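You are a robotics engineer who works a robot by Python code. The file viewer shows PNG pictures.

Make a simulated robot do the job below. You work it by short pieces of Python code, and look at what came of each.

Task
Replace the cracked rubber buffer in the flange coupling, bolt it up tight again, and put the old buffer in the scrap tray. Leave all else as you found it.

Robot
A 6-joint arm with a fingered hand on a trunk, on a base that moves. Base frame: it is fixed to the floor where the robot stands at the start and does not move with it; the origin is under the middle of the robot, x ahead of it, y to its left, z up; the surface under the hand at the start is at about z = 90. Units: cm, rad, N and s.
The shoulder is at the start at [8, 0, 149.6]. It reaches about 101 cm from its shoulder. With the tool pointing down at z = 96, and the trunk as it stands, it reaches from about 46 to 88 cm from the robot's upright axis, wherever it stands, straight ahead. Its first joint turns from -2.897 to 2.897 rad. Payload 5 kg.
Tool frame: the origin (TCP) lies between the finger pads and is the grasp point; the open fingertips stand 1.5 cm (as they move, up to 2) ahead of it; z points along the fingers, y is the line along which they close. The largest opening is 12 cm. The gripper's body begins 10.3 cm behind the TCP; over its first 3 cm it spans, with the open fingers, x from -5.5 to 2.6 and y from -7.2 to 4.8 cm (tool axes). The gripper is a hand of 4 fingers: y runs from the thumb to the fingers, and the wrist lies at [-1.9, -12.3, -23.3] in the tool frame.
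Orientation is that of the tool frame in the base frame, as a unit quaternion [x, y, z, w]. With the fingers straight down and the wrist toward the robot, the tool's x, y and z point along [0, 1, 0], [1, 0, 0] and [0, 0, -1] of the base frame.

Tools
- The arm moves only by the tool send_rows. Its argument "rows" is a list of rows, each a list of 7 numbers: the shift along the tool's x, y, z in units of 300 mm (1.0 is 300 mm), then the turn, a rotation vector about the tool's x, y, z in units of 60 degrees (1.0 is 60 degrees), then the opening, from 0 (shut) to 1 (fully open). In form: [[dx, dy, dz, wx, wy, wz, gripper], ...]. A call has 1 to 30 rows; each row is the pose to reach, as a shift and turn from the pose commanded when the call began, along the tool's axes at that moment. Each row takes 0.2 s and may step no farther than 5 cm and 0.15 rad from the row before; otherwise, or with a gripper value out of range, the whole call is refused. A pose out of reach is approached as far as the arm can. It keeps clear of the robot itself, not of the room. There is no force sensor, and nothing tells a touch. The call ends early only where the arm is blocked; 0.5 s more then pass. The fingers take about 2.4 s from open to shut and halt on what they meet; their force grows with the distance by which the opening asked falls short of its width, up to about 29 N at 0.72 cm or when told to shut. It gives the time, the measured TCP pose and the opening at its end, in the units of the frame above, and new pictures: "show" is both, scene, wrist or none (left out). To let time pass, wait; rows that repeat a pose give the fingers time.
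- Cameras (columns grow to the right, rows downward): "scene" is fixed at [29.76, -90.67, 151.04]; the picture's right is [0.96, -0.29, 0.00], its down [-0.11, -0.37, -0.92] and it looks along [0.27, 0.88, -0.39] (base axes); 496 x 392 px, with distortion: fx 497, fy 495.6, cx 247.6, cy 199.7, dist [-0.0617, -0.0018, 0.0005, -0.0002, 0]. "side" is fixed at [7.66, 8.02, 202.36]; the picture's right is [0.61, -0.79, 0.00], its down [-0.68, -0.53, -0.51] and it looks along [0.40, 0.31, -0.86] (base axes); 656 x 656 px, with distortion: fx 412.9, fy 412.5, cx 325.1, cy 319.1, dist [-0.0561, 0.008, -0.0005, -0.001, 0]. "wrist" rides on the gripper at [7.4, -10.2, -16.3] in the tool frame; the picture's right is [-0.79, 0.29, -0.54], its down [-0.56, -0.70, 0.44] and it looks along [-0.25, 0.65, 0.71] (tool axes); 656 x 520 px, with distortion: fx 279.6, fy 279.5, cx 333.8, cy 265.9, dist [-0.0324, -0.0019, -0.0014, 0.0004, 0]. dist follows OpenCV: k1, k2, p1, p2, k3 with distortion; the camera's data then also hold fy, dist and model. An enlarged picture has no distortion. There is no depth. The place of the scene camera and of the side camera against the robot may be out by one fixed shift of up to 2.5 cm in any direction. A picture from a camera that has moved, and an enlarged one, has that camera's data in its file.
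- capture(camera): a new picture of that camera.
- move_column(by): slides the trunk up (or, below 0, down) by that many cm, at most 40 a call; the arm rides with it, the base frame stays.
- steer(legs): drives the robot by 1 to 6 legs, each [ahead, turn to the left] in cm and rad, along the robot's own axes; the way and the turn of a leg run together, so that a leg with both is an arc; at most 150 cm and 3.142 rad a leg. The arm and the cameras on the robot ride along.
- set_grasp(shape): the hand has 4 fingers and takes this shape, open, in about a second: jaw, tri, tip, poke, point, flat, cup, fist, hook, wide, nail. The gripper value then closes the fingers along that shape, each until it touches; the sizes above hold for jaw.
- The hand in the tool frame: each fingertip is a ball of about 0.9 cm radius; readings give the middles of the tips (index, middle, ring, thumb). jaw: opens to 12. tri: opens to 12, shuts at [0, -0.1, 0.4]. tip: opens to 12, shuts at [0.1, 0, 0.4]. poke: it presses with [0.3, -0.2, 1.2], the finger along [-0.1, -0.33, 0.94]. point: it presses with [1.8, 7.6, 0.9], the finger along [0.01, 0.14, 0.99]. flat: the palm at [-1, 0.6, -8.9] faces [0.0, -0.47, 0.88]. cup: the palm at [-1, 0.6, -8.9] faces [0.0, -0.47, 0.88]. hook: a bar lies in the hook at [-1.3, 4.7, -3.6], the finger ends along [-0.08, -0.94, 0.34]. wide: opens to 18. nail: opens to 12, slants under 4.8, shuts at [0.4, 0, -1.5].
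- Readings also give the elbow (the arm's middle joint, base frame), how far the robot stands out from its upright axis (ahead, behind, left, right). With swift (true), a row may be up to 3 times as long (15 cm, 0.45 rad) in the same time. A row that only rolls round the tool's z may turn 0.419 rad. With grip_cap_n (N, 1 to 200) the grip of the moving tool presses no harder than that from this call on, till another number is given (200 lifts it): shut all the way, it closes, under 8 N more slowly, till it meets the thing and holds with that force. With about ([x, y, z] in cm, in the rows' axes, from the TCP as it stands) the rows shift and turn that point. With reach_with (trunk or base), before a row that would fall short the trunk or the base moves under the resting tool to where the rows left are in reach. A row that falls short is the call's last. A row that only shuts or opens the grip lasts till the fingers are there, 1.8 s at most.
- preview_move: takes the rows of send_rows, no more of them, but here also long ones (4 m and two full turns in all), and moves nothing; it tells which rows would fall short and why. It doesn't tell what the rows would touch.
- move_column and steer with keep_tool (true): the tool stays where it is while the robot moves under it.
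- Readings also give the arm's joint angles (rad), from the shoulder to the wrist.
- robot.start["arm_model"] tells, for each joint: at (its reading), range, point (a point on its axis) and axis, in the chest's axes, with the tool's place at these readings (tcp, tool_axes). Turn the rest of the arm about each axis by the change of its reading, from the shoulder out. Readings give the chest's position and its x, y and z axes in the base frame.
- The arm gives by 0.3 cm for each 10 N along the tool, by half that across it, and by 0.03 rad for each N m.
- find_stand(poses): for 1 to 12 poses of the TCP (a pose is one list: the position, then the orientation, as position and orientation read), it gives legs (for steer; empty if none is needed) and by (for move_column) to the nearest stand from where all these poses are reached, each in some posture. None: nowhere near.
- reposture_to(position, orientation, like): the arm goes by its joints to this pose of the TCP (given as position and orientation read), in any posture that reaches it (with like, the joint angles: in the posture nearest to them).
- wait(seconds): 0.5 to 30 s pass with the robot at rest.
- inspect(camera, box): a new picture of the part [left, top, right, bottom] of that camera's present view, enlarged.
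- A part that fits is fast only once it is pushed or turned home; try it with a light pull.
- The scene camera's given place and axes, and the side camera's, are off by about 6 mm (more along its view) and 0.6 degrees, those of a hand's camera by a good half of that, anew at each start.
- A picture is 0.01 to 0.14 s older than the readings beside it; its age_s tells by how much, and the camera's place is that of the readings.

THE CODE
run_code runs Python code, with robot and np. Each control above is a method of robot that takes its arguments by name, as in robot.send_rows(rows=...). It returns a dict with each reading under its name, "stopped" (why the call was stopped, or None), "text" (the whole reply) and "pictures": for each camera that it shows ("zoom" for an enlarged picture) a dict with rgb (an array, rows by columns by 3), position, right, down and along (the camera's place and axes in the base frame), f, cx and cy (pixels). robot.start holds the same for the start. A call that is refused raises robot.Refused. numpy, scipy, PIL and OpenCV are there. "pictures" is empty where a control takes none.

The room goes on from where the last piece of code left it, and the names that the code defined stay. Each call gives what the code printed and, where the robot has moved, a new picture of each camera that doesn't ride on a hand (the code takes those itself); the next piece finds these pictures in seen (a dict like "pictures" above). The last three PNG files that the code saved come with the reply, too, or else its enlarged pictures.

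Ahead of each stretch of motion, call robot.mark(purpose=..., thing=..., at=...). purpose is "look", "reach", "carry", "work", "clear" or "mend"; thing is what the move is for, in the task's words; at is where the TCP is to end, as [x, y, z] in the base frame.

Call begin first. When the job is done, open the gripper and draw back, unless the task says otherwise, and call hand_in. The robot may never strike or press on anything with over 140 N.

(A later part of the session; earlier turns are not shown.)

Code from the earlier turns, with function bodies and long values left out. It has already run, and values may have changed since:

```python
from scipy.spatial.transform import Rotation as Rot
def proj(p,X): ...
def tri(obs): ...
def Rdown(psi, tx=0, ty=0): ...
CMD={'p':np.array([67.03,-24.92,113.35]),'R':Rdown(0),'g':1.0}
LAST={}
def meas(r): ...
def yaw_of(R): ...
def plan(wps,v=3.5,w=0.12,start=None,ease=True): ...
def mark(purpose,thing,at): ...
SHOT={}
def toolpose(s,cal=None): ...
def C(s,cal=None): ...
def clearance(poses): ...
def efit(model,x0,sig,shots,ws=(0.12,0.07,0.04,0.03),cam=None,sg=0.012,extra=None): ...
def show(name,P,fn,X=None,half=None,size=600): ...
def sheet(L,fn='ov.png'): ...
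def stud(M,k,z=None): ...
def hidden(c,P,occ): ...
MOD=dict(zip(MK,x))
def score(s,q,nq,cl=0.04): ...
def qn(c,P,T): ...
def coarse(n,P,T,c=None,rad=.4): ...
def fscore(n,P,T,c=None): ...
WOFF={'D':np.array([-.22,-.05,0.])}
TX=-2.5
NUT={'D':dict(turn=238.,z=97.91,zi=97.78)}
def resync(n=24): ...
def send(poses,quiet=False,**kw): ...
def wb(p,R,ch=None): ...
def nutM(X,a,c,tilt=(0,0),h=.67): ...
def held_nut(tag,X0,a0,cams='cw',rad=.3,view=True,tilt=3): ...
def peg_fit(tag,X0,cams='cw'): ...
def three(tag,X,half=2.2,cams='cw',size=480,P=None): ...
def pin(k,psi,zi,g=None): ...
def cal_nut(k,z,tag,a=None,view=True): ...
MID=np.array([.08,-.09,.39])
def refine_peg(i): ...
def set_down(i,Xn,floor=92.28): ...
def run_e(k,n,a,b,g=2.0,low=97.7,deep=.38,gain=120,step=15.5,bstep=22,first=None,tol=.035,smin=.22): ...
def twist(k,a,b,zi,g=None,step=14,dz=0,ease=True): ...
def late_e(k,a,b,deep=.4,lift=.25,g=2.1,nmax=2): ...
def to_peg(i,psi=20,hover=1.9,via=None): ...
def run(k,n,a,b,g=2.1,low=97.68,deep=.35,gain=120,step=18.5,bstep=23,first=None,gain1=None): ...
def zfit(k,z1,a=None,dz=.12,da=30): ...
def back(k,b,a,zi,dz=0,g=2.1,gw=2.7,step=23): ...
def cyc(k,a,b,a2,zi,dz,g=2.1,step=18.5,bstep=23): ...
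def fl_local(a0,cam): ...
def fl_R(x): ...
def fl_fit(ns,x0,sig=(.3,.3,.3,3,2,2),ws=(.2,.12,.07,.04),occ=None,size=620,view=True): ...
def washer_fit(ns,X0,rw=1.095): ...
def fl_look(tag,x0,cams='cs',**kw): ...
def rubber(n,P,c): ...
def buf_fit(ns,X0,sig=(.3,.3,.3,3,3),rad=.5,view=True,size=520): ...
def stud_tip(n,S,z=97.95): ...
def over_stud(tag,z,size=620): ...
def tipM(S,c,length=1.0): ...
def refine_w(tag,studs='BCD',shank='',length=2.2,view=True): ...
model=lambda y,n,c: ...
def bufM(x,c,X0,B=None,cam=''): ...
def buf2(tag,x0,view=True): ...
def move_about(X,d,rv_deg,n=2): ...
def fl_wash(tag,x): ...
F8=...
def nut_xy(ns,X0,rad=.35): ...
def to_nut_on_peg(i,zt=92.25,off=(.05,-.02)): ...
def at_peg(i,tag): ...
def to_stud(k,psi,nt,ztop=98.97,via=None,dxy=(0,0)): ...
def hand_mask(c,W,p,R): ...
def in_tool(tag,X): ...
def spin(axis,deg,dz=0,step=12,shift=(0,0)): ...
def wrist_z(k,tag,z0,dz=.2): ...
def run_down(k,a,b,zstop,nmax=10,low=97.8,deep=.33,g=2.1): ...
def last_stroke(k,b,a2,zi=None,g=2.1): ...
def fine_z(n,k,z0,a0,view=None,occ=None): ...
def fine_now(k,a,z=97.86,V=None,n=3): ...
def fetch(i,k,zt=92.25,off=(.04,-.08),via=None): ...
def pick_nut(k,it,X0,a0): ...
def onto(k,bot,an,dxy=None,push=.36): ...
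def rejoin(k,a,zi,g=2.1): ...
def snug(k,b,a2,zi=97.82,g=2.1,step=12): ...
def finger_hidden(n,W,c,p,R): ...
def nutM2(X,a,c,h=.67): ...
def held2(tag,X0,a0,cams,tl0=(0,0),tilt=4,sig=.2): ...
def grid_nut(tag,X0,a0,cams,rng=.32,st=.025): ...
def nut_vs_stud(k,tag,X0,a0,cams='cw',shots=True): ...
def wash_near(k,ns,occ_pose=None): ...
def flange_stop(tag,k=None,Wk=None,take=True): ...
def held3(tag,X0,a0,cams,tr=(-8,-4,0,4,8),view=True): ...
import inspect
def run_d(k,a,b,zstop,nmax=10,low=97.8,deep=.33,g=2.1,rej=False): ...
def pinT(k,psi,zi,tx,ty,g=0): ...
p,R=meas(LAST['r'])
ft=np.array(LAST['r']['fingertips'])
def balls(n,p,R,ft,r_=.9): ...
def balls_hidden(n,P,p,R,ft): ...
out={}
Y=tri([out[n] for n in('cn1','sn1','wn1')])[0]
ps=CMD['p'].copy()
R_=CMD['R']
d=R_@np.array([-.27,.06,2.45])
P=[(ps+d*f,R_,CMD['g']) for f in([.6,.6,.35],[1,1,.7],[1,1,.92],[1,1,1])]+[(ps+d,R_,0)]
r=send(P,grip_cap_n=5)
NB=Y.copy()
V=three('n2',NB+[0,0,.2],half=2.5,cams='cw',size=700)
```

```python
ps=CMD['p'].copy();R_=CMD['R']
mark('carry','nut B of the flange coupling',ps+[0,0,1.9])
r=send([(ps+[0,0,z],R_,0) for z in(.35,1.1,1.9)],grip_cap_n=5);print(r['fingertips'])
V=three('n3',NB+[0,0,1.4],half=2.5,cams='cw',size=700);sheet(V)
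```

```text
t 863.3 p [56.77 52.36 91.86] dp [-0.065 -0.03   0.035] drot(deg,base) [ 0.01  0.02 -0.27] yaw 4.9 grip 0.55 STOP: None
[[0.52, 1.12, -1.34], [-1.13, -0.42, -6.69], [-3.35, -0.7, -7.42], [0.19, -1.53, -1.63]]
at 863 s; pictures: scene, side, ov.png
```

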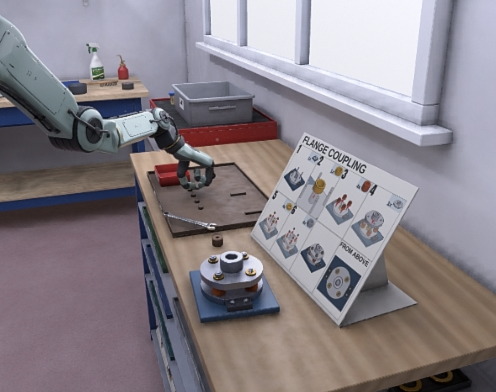

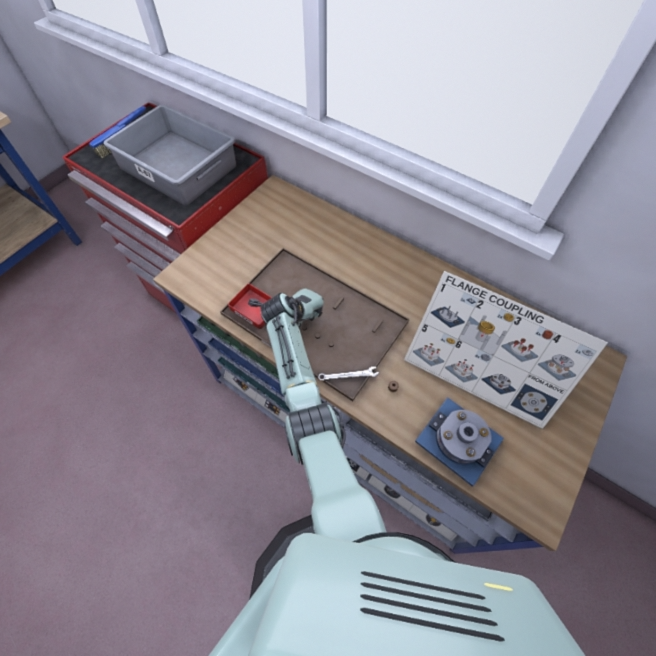

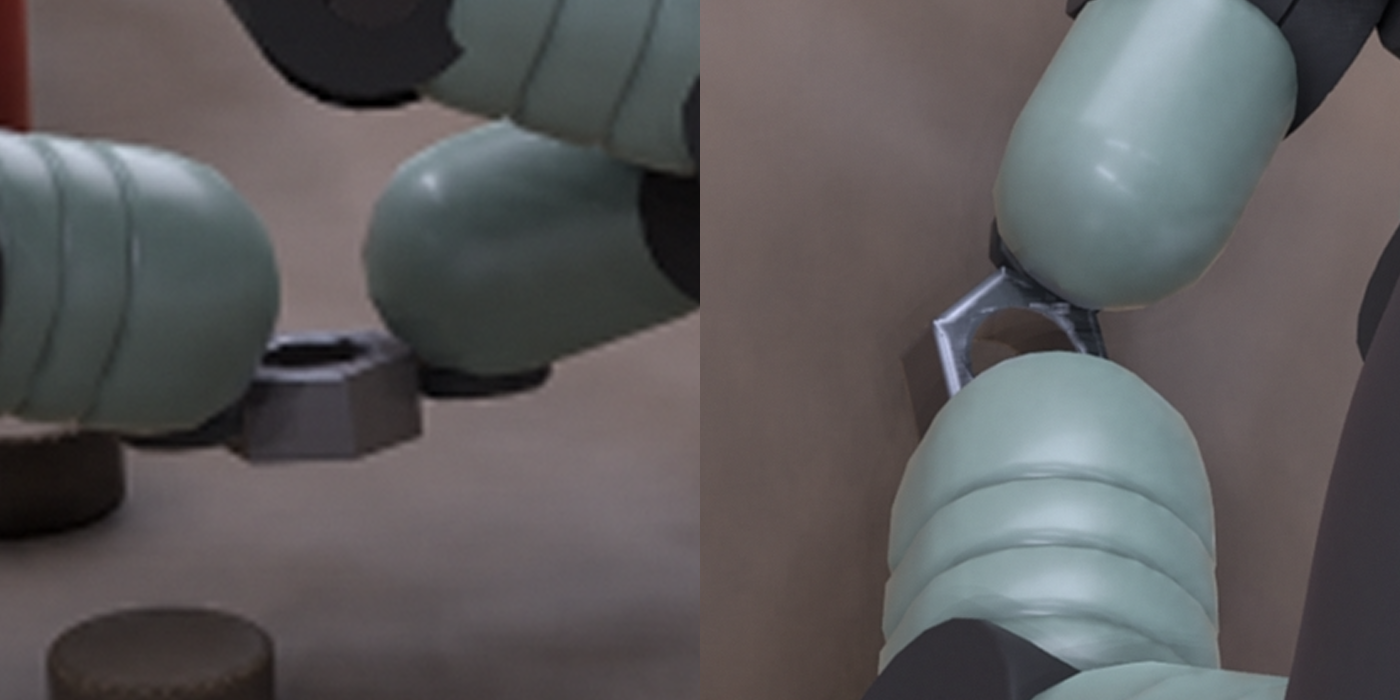

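```python
p,R=meas(LAST['r']);ft=np.array(LAST['r']['fingertips'])
def nail_fit(ns,X0,a0,t0=(0,0),tr=(-10,-5,0,5,10),rad=.25,das=(-4,0,4)):
    X0=np.array(X0);LC={};p,R=toolpose(SHOT[ns[-1]]);ft=np.array(SHOT[ns[-1]]['r']['fingertips'])
    for n in ns:
        c=C(n);P,T=nutM2(X0,a0,c);m=~balls_hidden(n,P,p,R,ft)&~hidden(c,P,[(F8[:3],2.45,96.7,99.27)])
        if m.sum()>5: LC[n]=(P[m]-X0,T[m])
    ns=list(LC);g=np.arange(-rad,rad+.001,.025);D=np.stack(np.meshgrid(g,g,g,indexing='ij'),-1).reshape(-1,3);out=[]
    def model(x,n,c):
        Rt=Rot.from_rotvec(np.radians([x[4],x[5],0])).as_matrix()@Rot.from_euler('z',x[3],degrees=True).as_matrix();return LC[n][0]@Rt.T+x[:3],LC[n][1]@Rt.T
    cs={n:C(n) for n in ns};J={n:(proj(cs[n],X0+np.eye(3)*.1)-proj(cs[n],X0))*10 for n in ns}
    for tx in tr:
        for ty in tr:
            for da in das:
                tot=0
                for n in ns:
                    q,nq=qn(cs[n],*model(np.r_[X0,da,tx+t0[0],ty+t0[1]],n,None));tot=tot+score(SHOT[n],q[None]+(D@J[n])[:,None],nq)
                i=tot.argmax();out.append((tot[i],np.r_[X0+D[i],da,tx+t0[0],ty+t0[1]]))
    out.sort(key=lambda t:-t[0]);res=[]
    for s,x0 in out[:6]:
        x,sd=efit(model,x0,[.05]*3+[3,3,3],ns,ws=(.04,.03));res.append((sum(fscore(n,*model(x,n,cs[n])) for n in ns),x))
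    res.sort(key=lambda t:-t[0])
    for s,x in res[:3]: print(' %.2f'%s,x.round(2))
    x=res[0][1];bot=x[:3]+Rot.from_rotvec(np.radians([x[4],x[5],0])).apply([0,0,-.67])
    return x[:3],a0+x[3],x[4:],bot,[show(n,model(x,n,cs[n])[0],None,X=x[:3]-[0,0,.4],half=1.7,size=600) for n in ns]
X,an,tl,bot,V=nail_fit(['cn3','wn3'],p+R@[.36,-.2,-.95],35,t0=(-5,0));print(X,an,tl,R.T@(X-p));sheet(V)
```

```text
 1.35 [ 56.61  52.83  92.64  -1.65 -11.16  -2.24]
 1.34 [ 56.62  52.83  92.64   4.88 -12.09  -1.62]
 1.34 [ 56.59  52.81  92.64   0.17 -11.04  -2.12]
[56.608 52.831 92.636] 33.34781928451318 [-11.159  -2.24 ] [ 0.483 -0.121 -0.776]
at 863 s; pictures: ov.png
```

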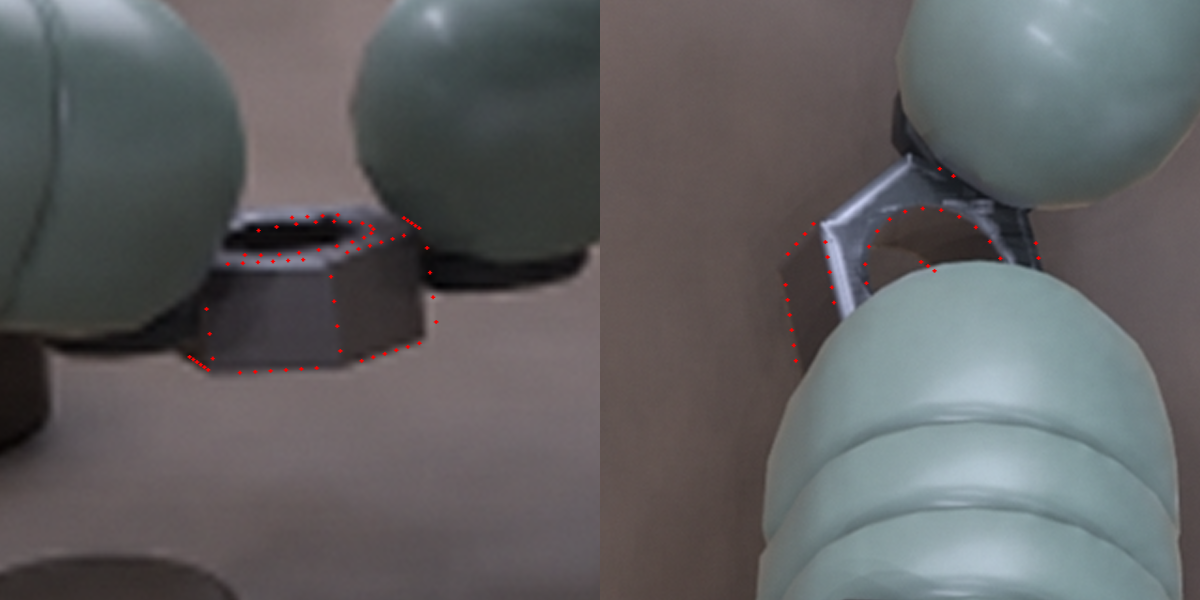

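```python
NT_B=R.T@(X-p);AXB=R.T@Rot.from_rotvec(np.radians([tl[0],tl[1],0])).apply([0,0,1.]);DA_B=an-yaw_of(R)
mark('carry','nut B of the flange coupling',CMD['p']+[0,0,4.4])
r=robot.move_column(by=4.4);LAST['r']=r;print(r['position'],r['fingertips'],r['chest position'])
p_,R_=resync();CMD.update(p=p_,R=R_);CHEST=np.array([0,0,155.9])
p,R=meas(r);X1=p+R@NT_B
three('n4',X1,cams='cw')
X,an,tl,bot,V=nail_fit(['cn4','wn4'],X1,33.3,t0=(-11,-2),tr=(-5,0,5));print(X,an,tl,R.T@(X-p),NT_B);sheet(V)
```

```text
[56.82, 52.44, 96.18] [[0.52, 1.12, -1.34], [-1.13, -0.42, -6.69], [-3.32, -0.58, -7.63], [0.19, -1.53, -1.63]] [0.06, 0.11, 155.91]
cmd [56.823 52.387 96.21 ] rms 0.029 rot vs old CMD [-0.    0.02  0.  ] tips [[0.5, 1.1, -1.4], [0.3, -1.5, -1.6]]
 1.33 [ 56.64  52.77  97.03   4.6  -10.3   -2.17]
 1.29 [ 56.63  52.76  97.02  -0.51 -11.11  -2.23]
 1.28 [ 56.66  52.78  97.02  -2.89 -12.07  -1.58]
[56.644 52.773 97.029] 37.90343935156491 [-10.301  -2.167] [ 0.347 -0.147 -0.849] [ 0.483 -0.121 -0.776]
at 864 s; pictures: scene, side, ov.png
```

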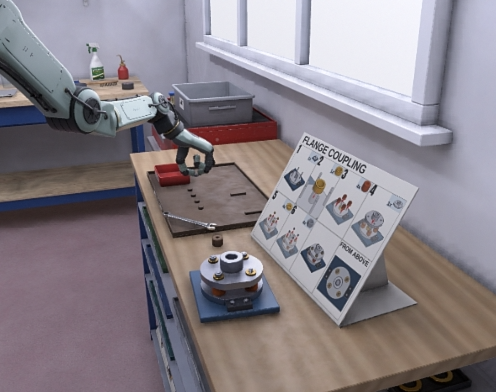

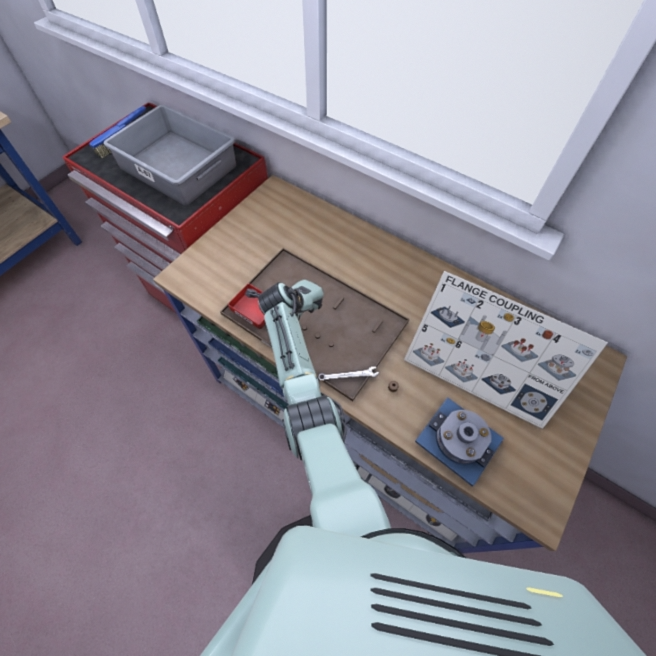

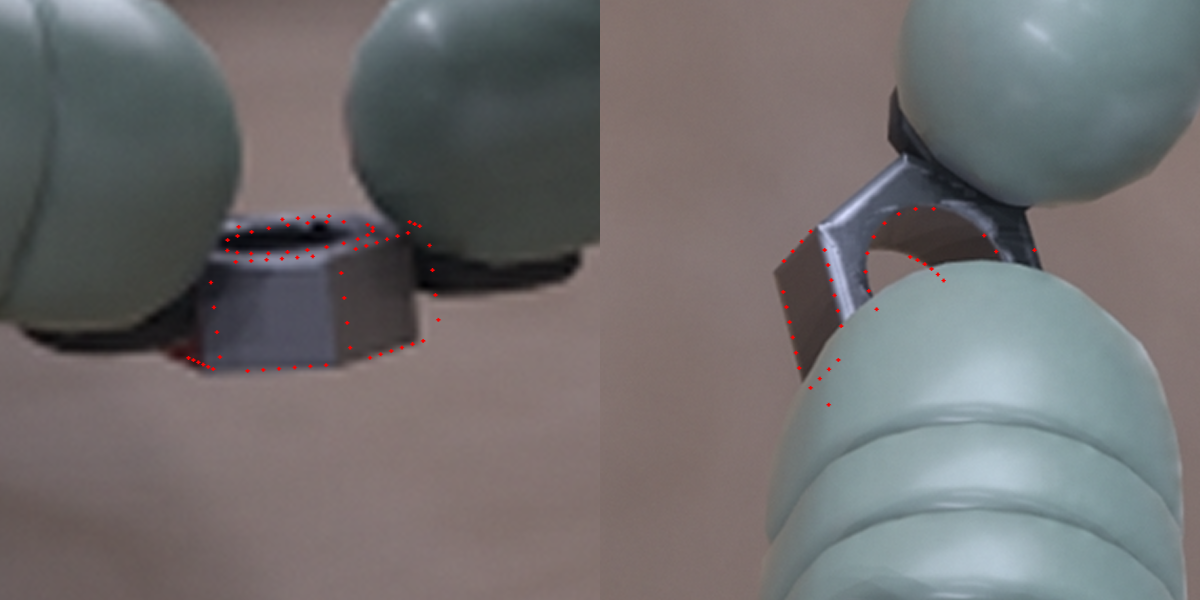

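```python
NT_B=np.array([.41,-.15,-.81]);SB_=stud(MOD,'B')
Rb=Rdown(27,0,10.5);nax=CMD['R'].T@Rot.from_rotvec(np.radians([-11,-.5,0])).apply([0,0,1.]);print('nut axis',Rb@nax)
tg=np.r_[SB_[:2],99.3]-Rb@NT_B-WOFF['B'];ps=CMD['p'].copy()
f=lambda t:Rdown(5.2+(27-5.2)*t,0,10.5*t)
P=plan([(ps+[0,-6,2.5],f(.1),None),((56.2,8,101.8),f(.85),None),(tg+[.1,1.5,2.4],f(.99),None),(tg,Rb,None)],v=[2.4,3.8,3,.9],w=.12);clearance(P);print(len(P),wb(tg,Rb))
mark('carry','nut B of the flange coupling',tg)
r=send(P,grip_cap_n=5);print(r['fingertips'])
p,R=meas(r);X1=p+R@NT_B
V=three('n5',X1-[0,0,.7],half=2.6,cams='csw',size=600);sheet(V)
```

```text
nut axis [0.004 0.012 1.   ]
clear wrist/hand/cam [26.513  3.724 28.634] ik err 0.0 q end [ 0.436  0.161  0.     1.659  0.6   -1.516 -0.785]
22 -1.516
t 869.1 p [56.12 -7.61 98.37] dp [-0.127 -0.026 -0.059] drot(deg,base) [-0.3  -0.08 -0.07] yaw 26.9 grip 0.48 STOP: None
[[0.52, 1.12, -1.34], [-1.13, -0.28, -6.75], [-3.32, -0.58, -7.63], [0.19, -1.53, -1.63]]
at 869 s; pictures: scene, side, ov.png
```

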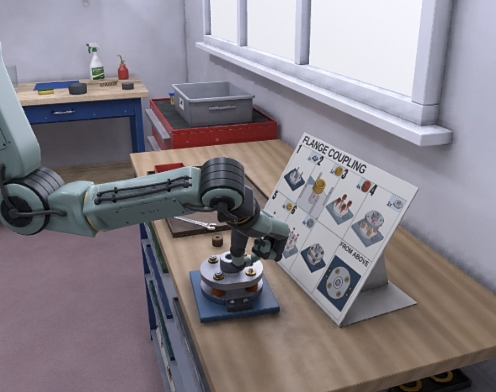

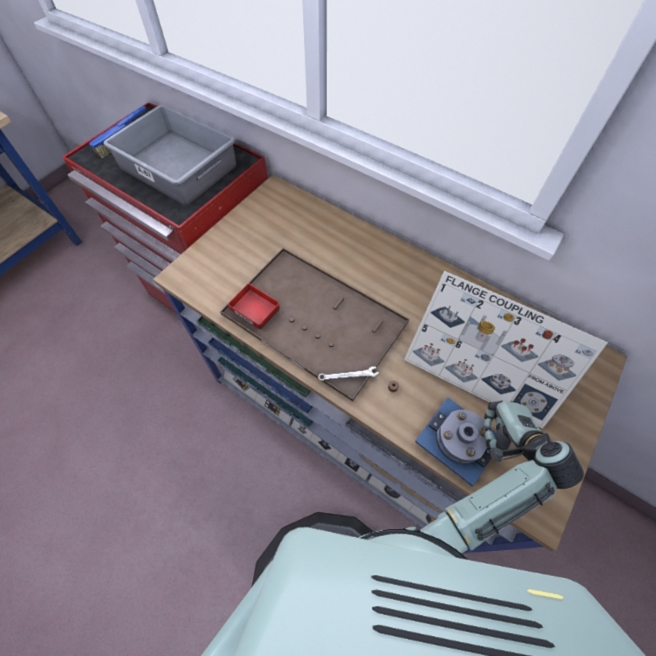

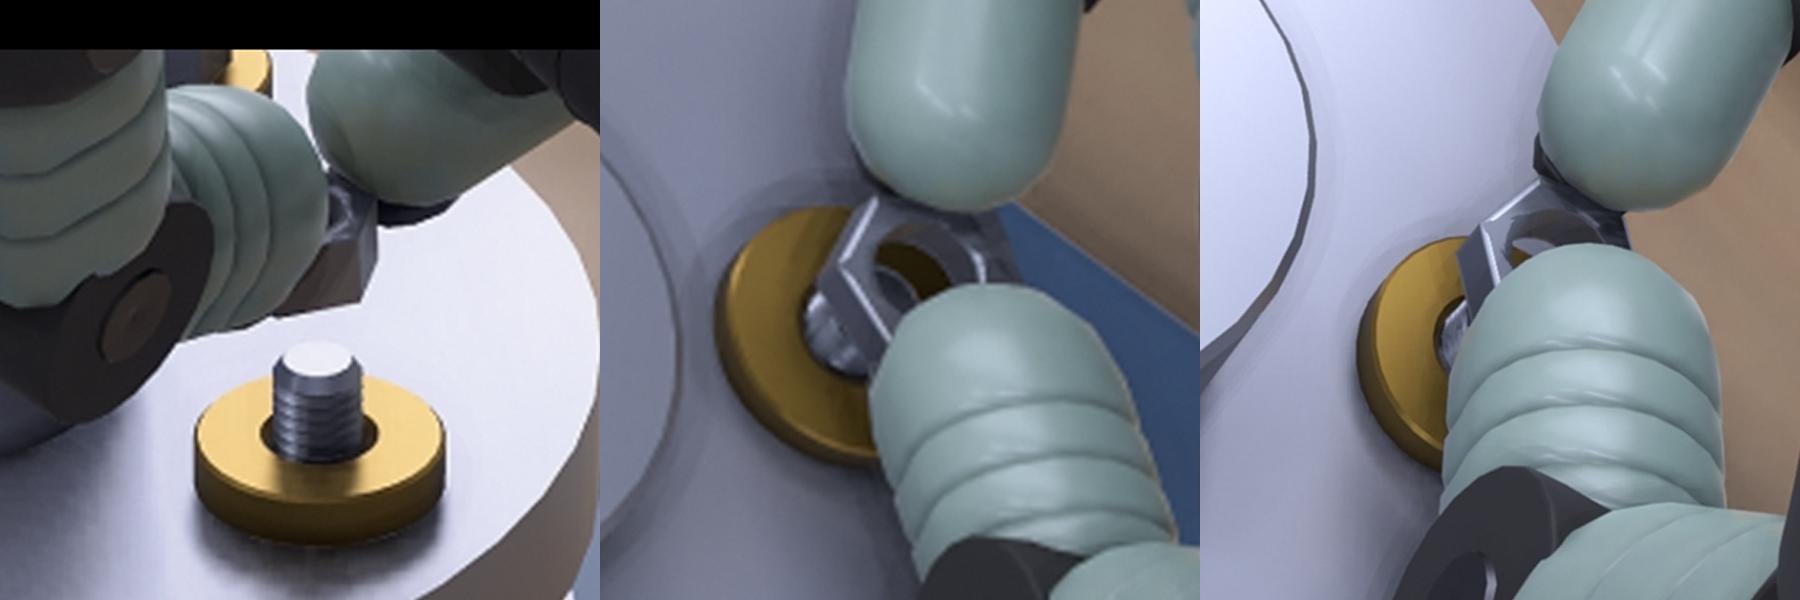

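```python
X,an,tl,bot,V=nail_fit(['cn5','sn5'],X1,54,tr=(-5,0,5));print(X,an,tl,bot-SB_,R.T@(X-p))
V2=[show(n,np.r_[tipM(SB_,C(n),.65)[0]],None,X=X-[0,0,.8],half=1.7,size=600) for n in('cn5',)]
sheet(V+V2)
```

```text
1.55 [55.83 -7.39 99.42  6.83 -0.87 -2.01]
 1.53 [55.83 -7.39 99.42  7.06 -1.1  -1.83]
 1.53 [55.83 -7.39 99.42  7.04 -0.93 -1.92]
[55.826 -7.387 99.418] 60.82696972499499 [-0.867 -2.01 ] [-0.167  0.028  0.8  ] [ 0.512 -0.162 -0.973]
at 869 s; pictures: ov.png
```

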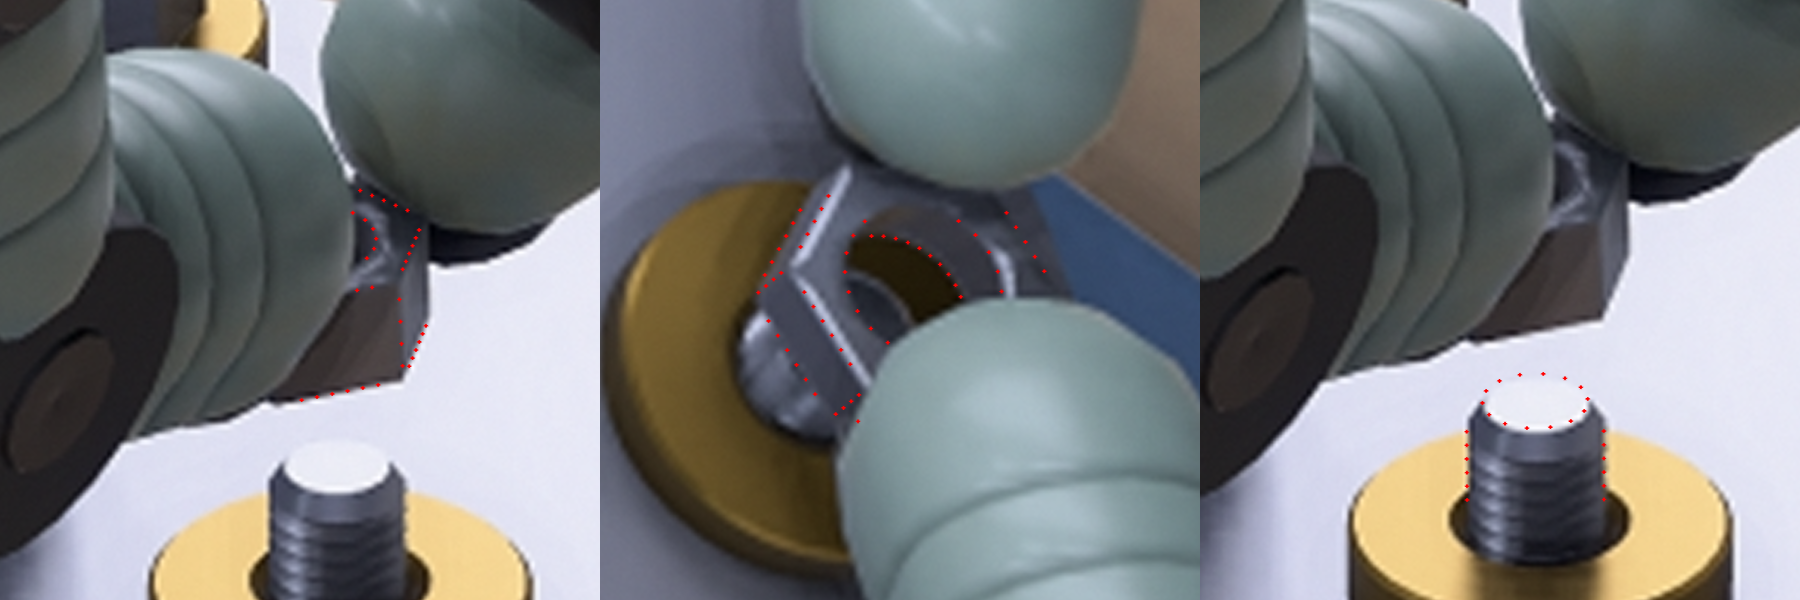

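```python
Xc=CMD['p']+CMD['R']@(R.T@(X-p));d=np.array([.15,-.02,-.68])
P=move_about(Xc,d,[0,0,-6],n=3)
mark('carry','nut B of the flange coupling',P[-1][0])
r=send(P,grip_cap_n=5);print(r['fingertips'])
X1=X+d;p,R=meas(r)
three('n6',X1-[0,0,.4],half=2.2,cams='csw')
X,an,tl,bot,V=nail_fit(['cn6','sn6'],X1,54,tr=(-5,0,5),rad=.2);print(X,an,tl,bot-SB_,R.T@(X-p))
V2=[show(n,np.r_[tipM(SB_,C(n),.65)[0]],None,X=X-[0,0,.6],half=1.4,size=600) for n in('sn6',)]
sheet(V+V2)
```

```text
t 870.2 p [56.34 -7.64 97.74] dp [-0.032 -0.007 -0.009] drot(deg,base) [-0.14  0.17  0.04] yaw 21.0 grip 0.48 STOP: None
[[0.52, 1.12, -1.34], [-1.13, -0.28, -6.75], [-3.32, -0.58, -7.63], [0.19, -1.53, -1.63]]
 1.52 [55.9  -7.39 98.74  1.77  0.06 -2.47]
 1.52 [55.9  -7.39 98.74  1.86 -0.23 -2.71]
 1.51 [55.9  -7.39 98.74  2.16  0.07 -2.53]
[55.902 -7.389 98.74 ] 55.77214456097524 [ 0.065 -2.469] [-0.086  0.036  0.122] [ 0.566 -0.322 -0.912]
at 870 s; pictures: scene, side, ov.png
```

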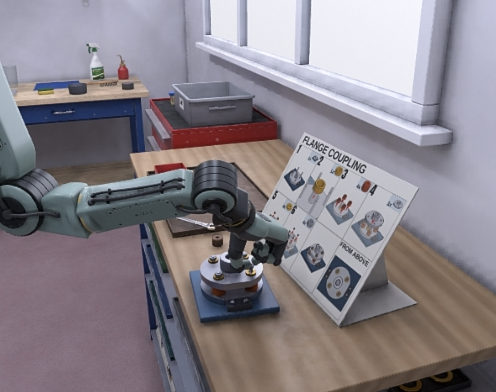

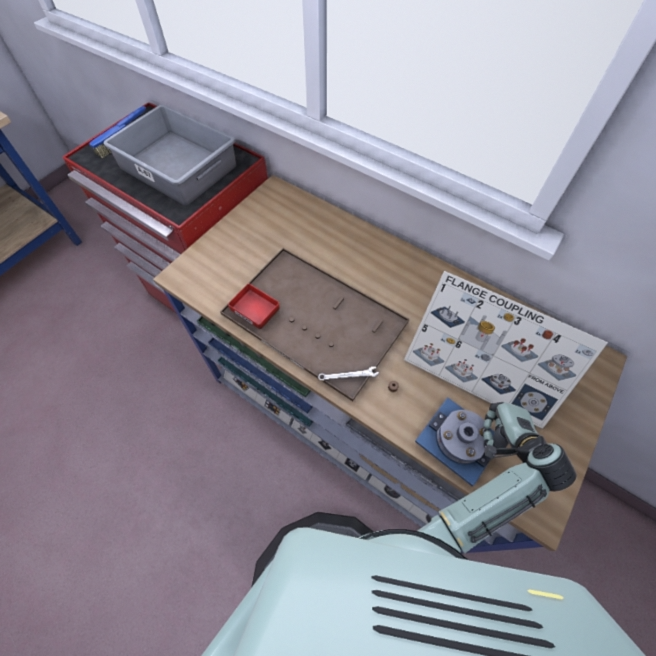

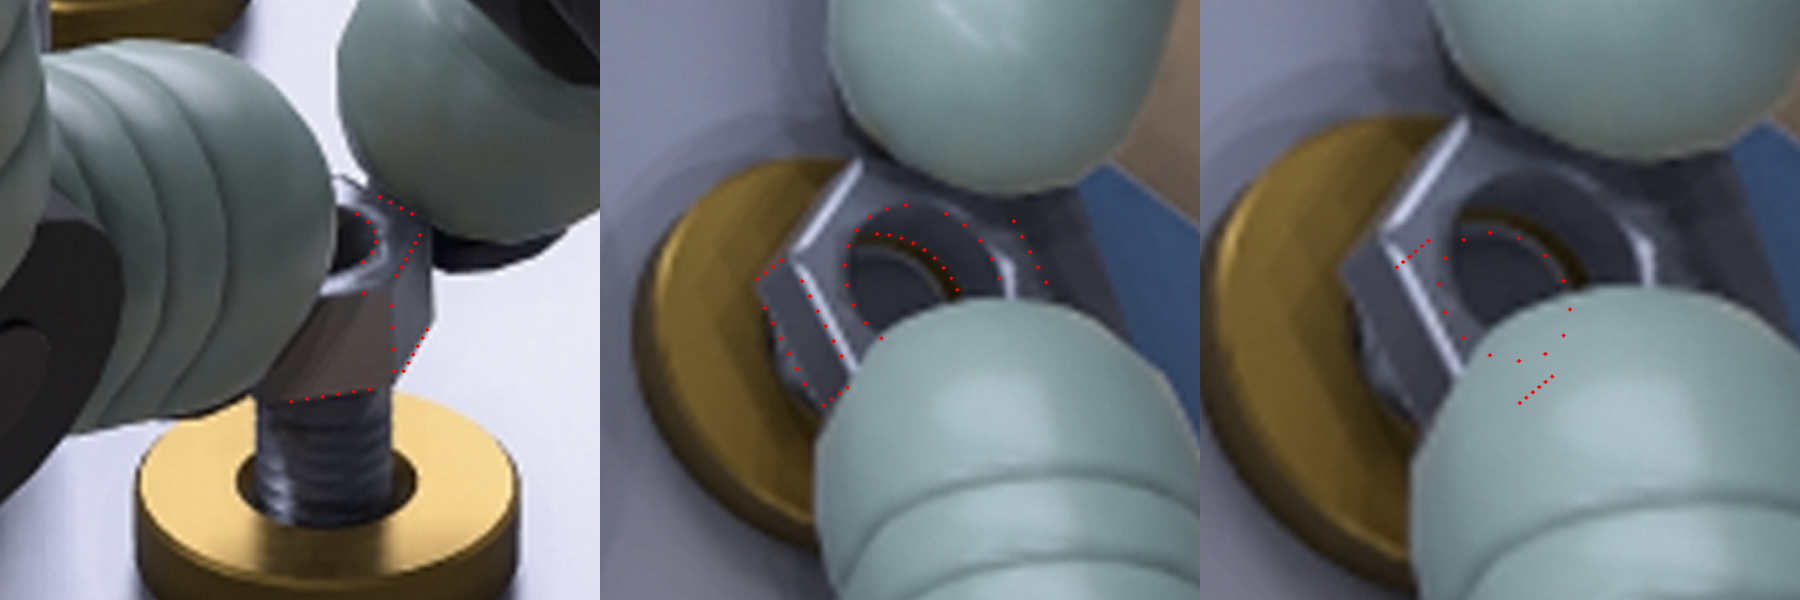

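```python
onto('B',bot,an,dxy=(.08,-.03),push=.34)
X1=X+[.08,-.03,-.38];p,R=meas(LAST['r'])
three('n7',X1-[0,0,.4],half=2.2,cams='csw')
X,an,tl,bot,V=nail_fit(['cn7','sn7'],X1,55,tr=(-5,0,5),rad=.2);print(X,an,tl,bot-SB_,R.T@(X-p))
sheet(V)
```

```text
t 871.0 p [56.45 -7.69 97.29] dp [-0.002 -0.027  0.003] drot(deg,base) [-0.11  0.01  0.03] yaw 21.0 grip 0.5 STOP: None
[[0.52, 1.12, -1.34], [-1.13, -0.28, -6.75], [-3.32, -0.58, -7.63], [0.39, -1.43, -1.59]]
 1.56 [56.01 -7.4  98.35 -7.14 -3.43  1.83]
 1.56 [56.01 -7.4  98.35 -7.4  -3.04  1.68]
 1.56 [56.01 -7.4  98.35 -6.69 -3.56  2.11]
[56.009 -7.398 98.35 ] 47.86237767620607 [-3.431  1.83 ] [-0.029 -0.014 -0.267] [ 0.615 -0.307 -0.965]
at 871 s; pictures: scene, side, ov.png
```

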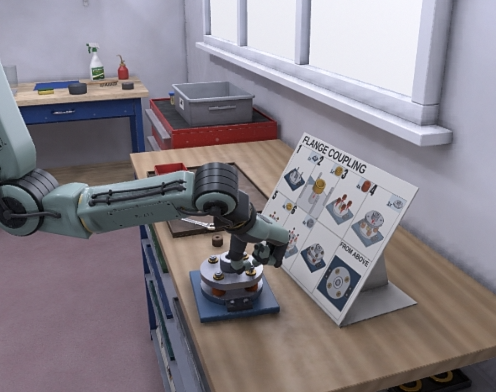

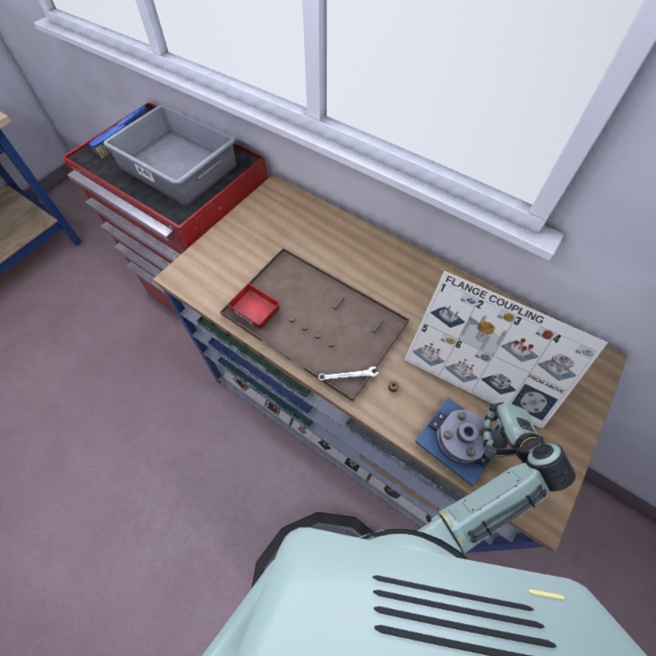

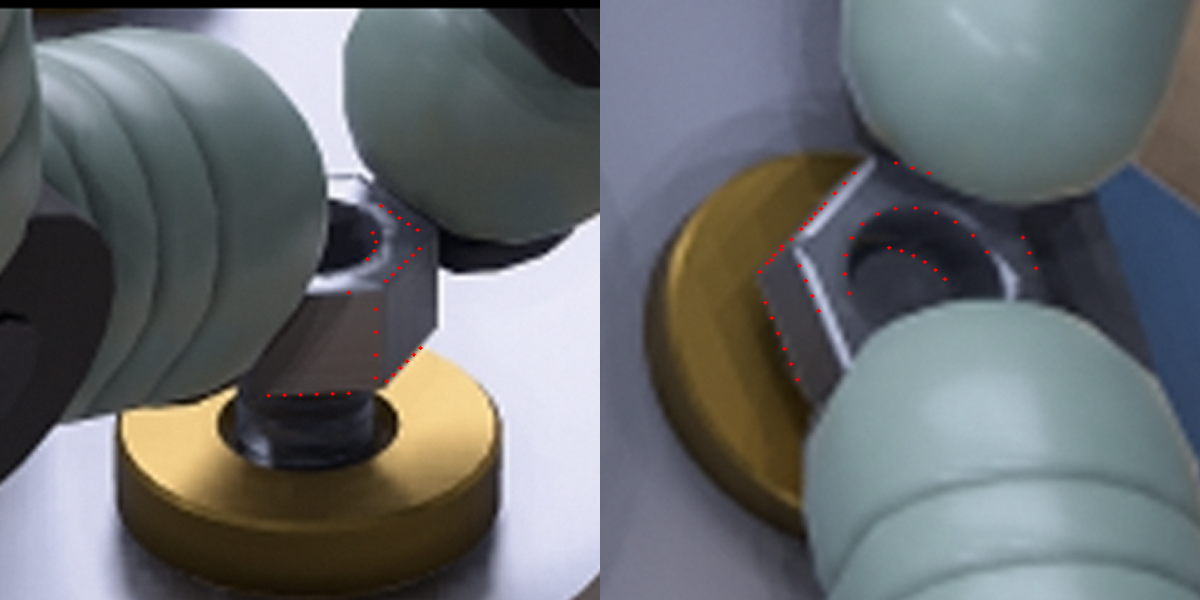

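```python
AXC=CMD['p']+CMD['R']@(R.T@(X-p));print(AXC)
P=spin(AXC,-14,dz=-.03,step=7)
mark('work','nut B of the flange coupling',P[-1][0])
r=send(P+[(P[-1][0],P[-1][1],2.6/12)],grip_cap_n=5);print(r['fingertips'])
res,v=zfit('B',98.33,None,dz=.12);print(res);sheet([v])
```

```text
[56.012 -7.373 98.347]
t 873.0 p [56.41 -7.86 97.31] dp [ 0.041 -0.099  0.053] drot(deg,base) [ 0.07  0.03 -0.24] yaw 6.8 grip 2.58 STOP: None
[[0.37, 2.27, -1.41], [-1.04, -0.39, -5.59], [-3.27, -0.89, -6.63], [0.27, -2.24, -1.61]]
(98.309, 43.5, 0.81)
at 873 s; pictures: scene, side, ov.png
```

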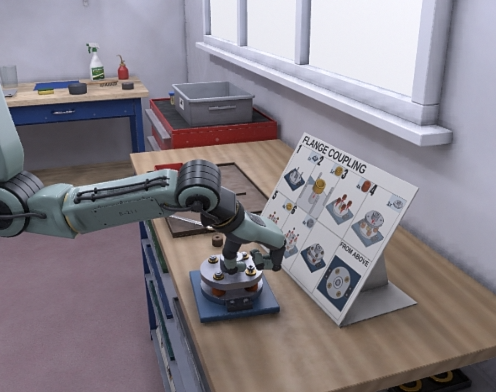

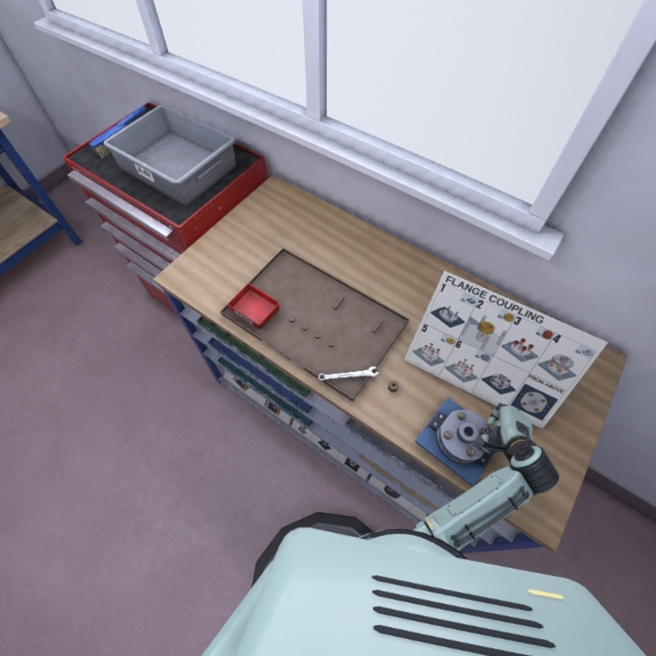

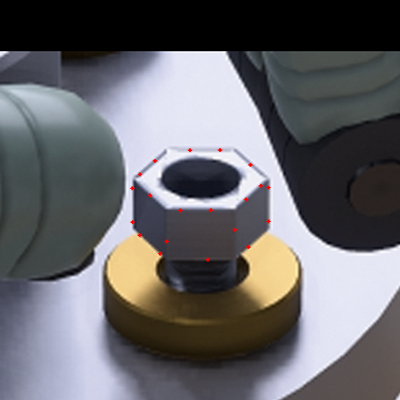

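```python
ps=CMD['p'].copy()
P=plan([(ps+[0,0,1.6],Rdown(8,0,9.5),None),(np.r_[ps[:2]+[-.2,.2],101.4],Rdown(30,-1,4),3.2)],v=[1.2,1.6],w=.14);clearance(P)
mark('clear','nut B of the flange coupling',P[-1][0])
r=send(P)
r=robot.set_grasp(shape='tip');LAST['r']=r;CMD['g']=1;print(r['fingertips'])
gp,Rp,_=pin('B',72,97.98)
P=plan([(gp+[0,0,2.2],Rdown(66,TX,-1.5),2.6),(gp+[0,0,1.2],Rp,2.1),(gp,Rp,2.1)],v=[1,1,.8],w=.14);clearance(P);print(len(P))
mark('reach','nut B of the flange coupling',gp)
r=send(P,grip_cap_n=8);print(r['fingertips'])
V=three('n8',SB_+[0,0,.2],half=2.6,cams='csw',size=560);sheet(V)
```

```text
clear wrist/hand/cam [30.473  5.986 28.588] ik err 0.0 q end [ 0.411  0.135  0.     1.792  0.557 -1.543 -0.816]
t 874.7 p [ 56.16  -7.66 101.31] dp [-0.009 -0.099 -0.09 ] drot(deg,base) [-0.01 -0.24 -0.13] yaw 29.8 grip 3.05 STOP: None
[[-0.03, 6.85, 0.31], [-1.14, -0.51, -5.52], [-3.28, -0.84, -6.61], [0.08, -6.74, 0.37]]
clear wrist/hand/cam [24.543  6.64  30.276] ik err 0.0 q end [ 0.425  0.292  0.     1.484  0.705 -1.772 -1.546]
13
t 878.7 p [56.03 -7.29 98.36] dp [-0.053  0.086 -0.016] drot(deg,base) [ 0.26  0.03 -0.  ] yaw 72.1 grip 2.13 STOP: None
[[0.21, 1.92, 0.52], [-1.12, -0.4, -5.48], [-3.3, -0.85, -6.5], [0.06, -2.14, 0.4]]
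at 879 s; pictures: scene, side, ov.png
```

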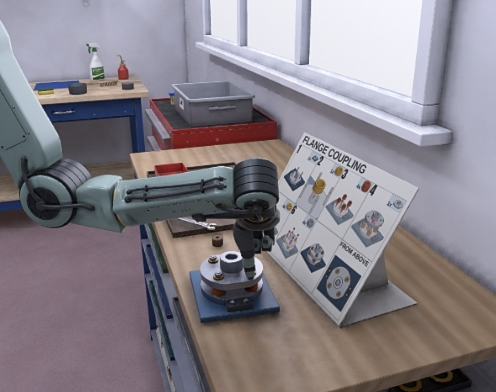

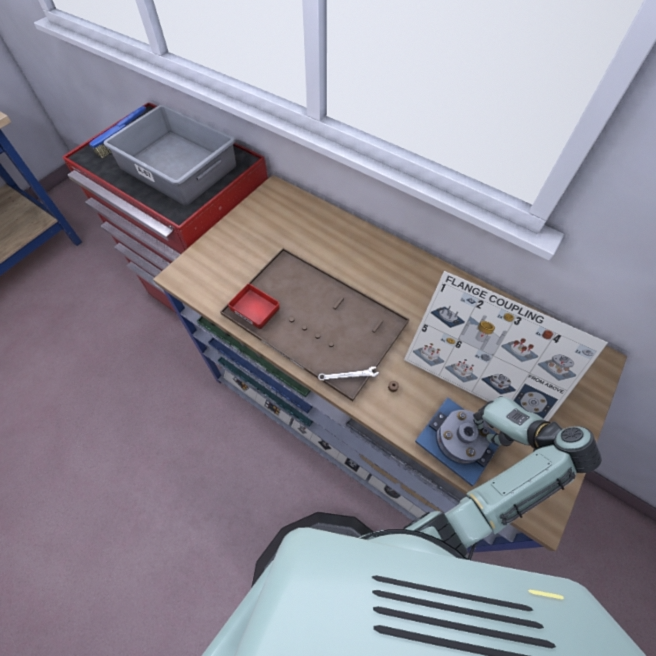

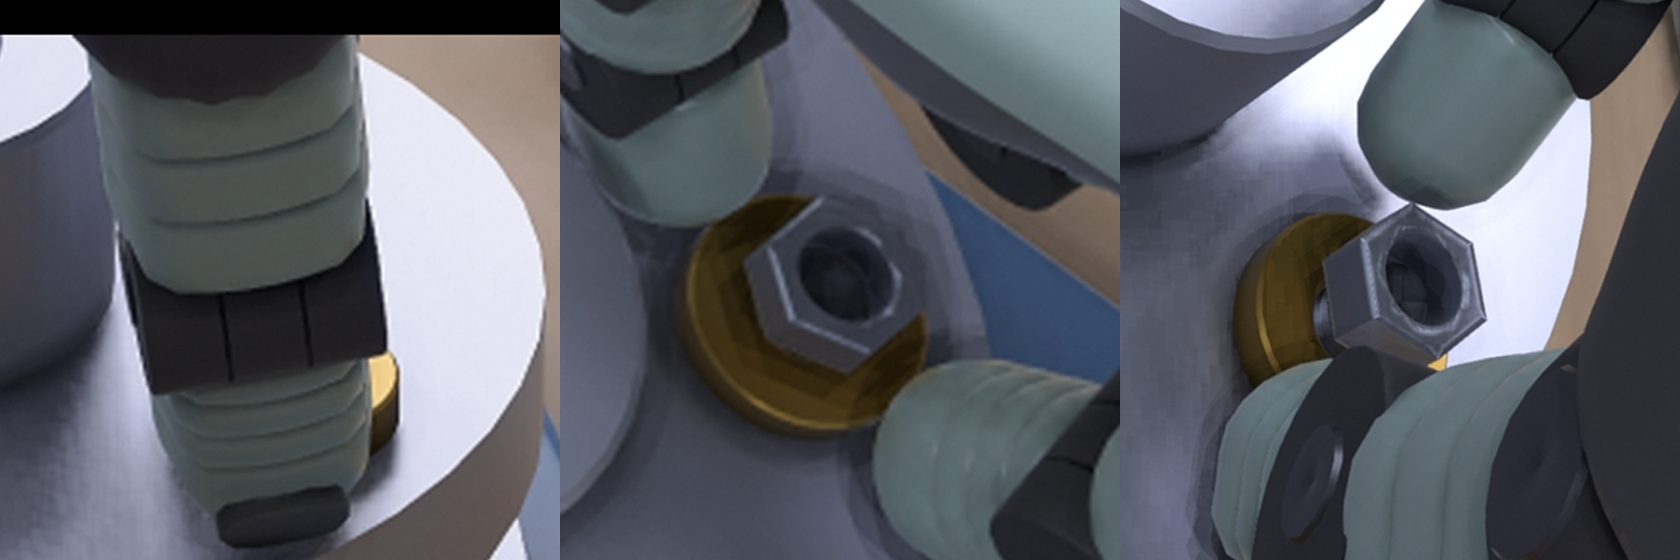

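```python
v=flange_stop('n8')
print(in_tool('n8',np.r_[SB_[:2],97.98]),MID)
p,R=toolpose(SHOT['wFn8']);ft=np.array(LAST['r']['fingertips'])
sheet([v]+[show(n,np.r_[balls(n,p,R,ft),nutM2(np.r_[SB_[:2],98.31],43.5,C(n))[0][::2]],None,X=SB_,half=3,size=500) for n in('sn8','wn8')])
```

```text
stop [-0.055  0.104 -0.193  0.012  0.006  0.002] sd [0.003 0.005 0.011 0.001 0.001 0.   ] [0.73] real-cmd [-0.107  0.19  -0.209]
[-0.109 -0.225  0.177] [ 0.08 -0.09  0.39]
at 879 s; pictures: ov.png
```

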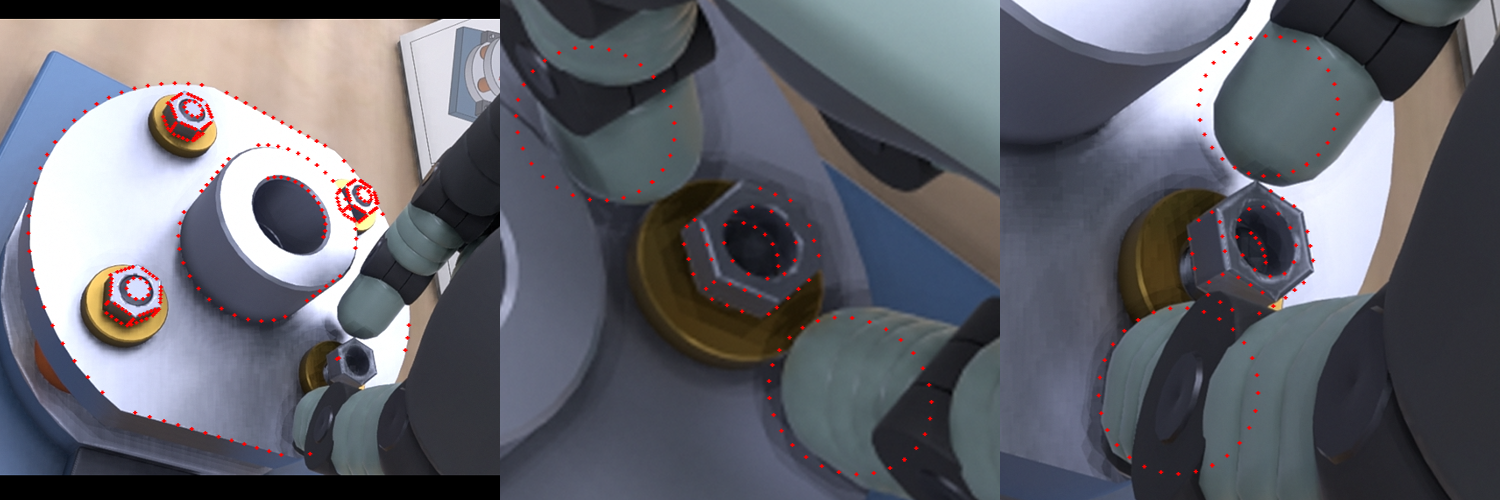

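```python
k='B';NUT[k]={'z':98.31,'zi':97.95,'turn':0.,'a':43.5}
P=[pin(k,72,97.98,0)]+twist(k,72,-8,97.98,0,step=14,dz=-.05)+[pin(k,-8,97.93,2.05)];NUT[k]['zi']=97.93
mark('work','nut B of the flange coupling',P[-1][0])
r=send(P,grip_cap_n=8);res,v=zfit(k,98.28);print(res,r['fingertips']);sheet([v])
```

```text
t 882.2 p [56.07 -7.48 98.31] dp [ 0.01   0.02  -0.016] drot(deg,base) [-0.02  0.01  0.09] yaw -7.8 grip 2.27 STOP: None
(98.275, 30.0, 0.82) [[0.22, 1.97, 0.56], [-1.14, -0.44, -5.59], [-3.18, -0.82, -6.65], [-0.05, -2.03, 0.27]]
at 882 s; pictures: scene, side, ov.png
```

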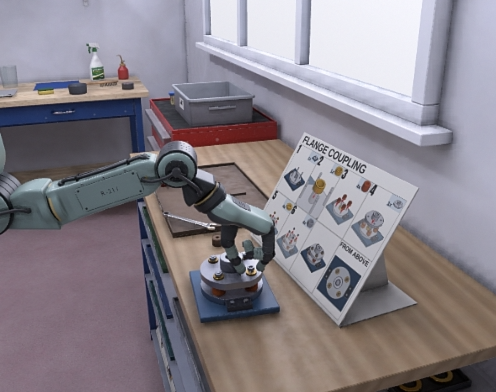

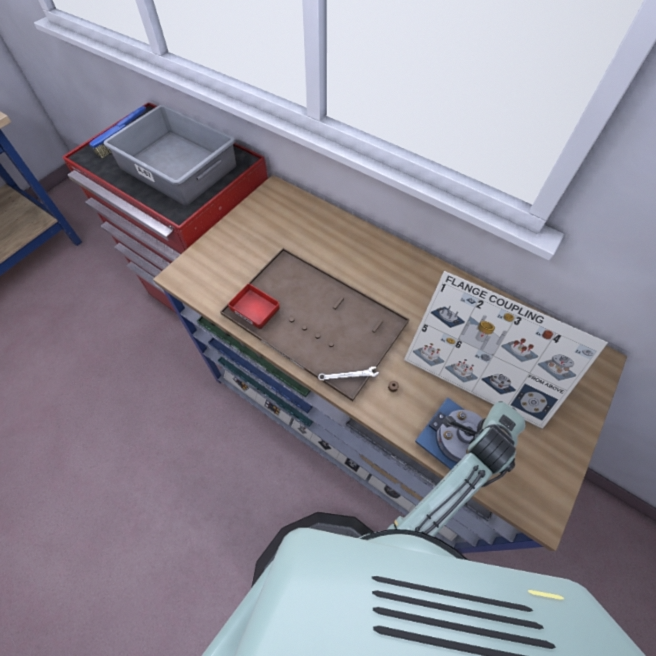

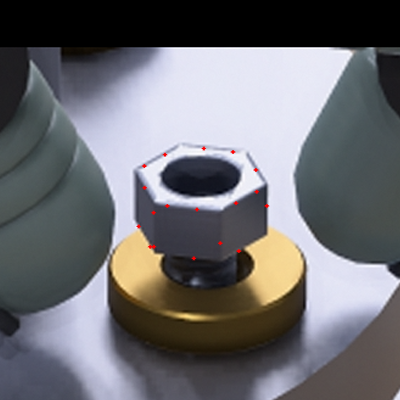

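```python
src=inspect.getsource(run_d).replace("r=send(P,quiet=True)","r=send(P,quiet=True,grip_cap_n=10)");exec(src)
NUT['B'].update(z=98.277,a=30.)
print(wb(*pin('B',100,97.95)[:2]));clearance([pin('B',a,97.9) for a in range(-8,101,9)])
run_d('B',100,-8,97.89,nmax=4,g=2.05,low=97.81)
```

```text
-1.982
clear wrist/hand/cam [19.243  5.579 26.37 ] ik err 0.0 q end [ 0.375  0.448  0.     1.241  0.652 -1.981 -1.954]
t 887.6 fit (98.233, 34.5, 0.81) dz -0.044 dp [ 0.01 -0.01  0.01] [0.22, 1.97, 0.56] [-0.05, -2.03, 0.27]
t 893.0 fit (98.193, 33.0, 0.8) dz -0.040 dp [ 0.01 -0.1   0.04] [0.22, 1.97, 0.56] [-0.05, -2.03, 0.27]
t 898.4 fit (98.154, 37.5, 0.8) dz -0.039 dp [ 0.03 -0.14  0.07] [0.16, 1.89, 0.44] [-0.15, -2.12, 0.23]
t 904.0 fit (98.117, 42.0, 0.81) dz -0.037 dp [ 0.01 -0.14  0.09] [0.07, 1.95, 0.43] [-0.17, -2.1, 0.39]
at 904 s; pictures: scene, side, ov.png
```

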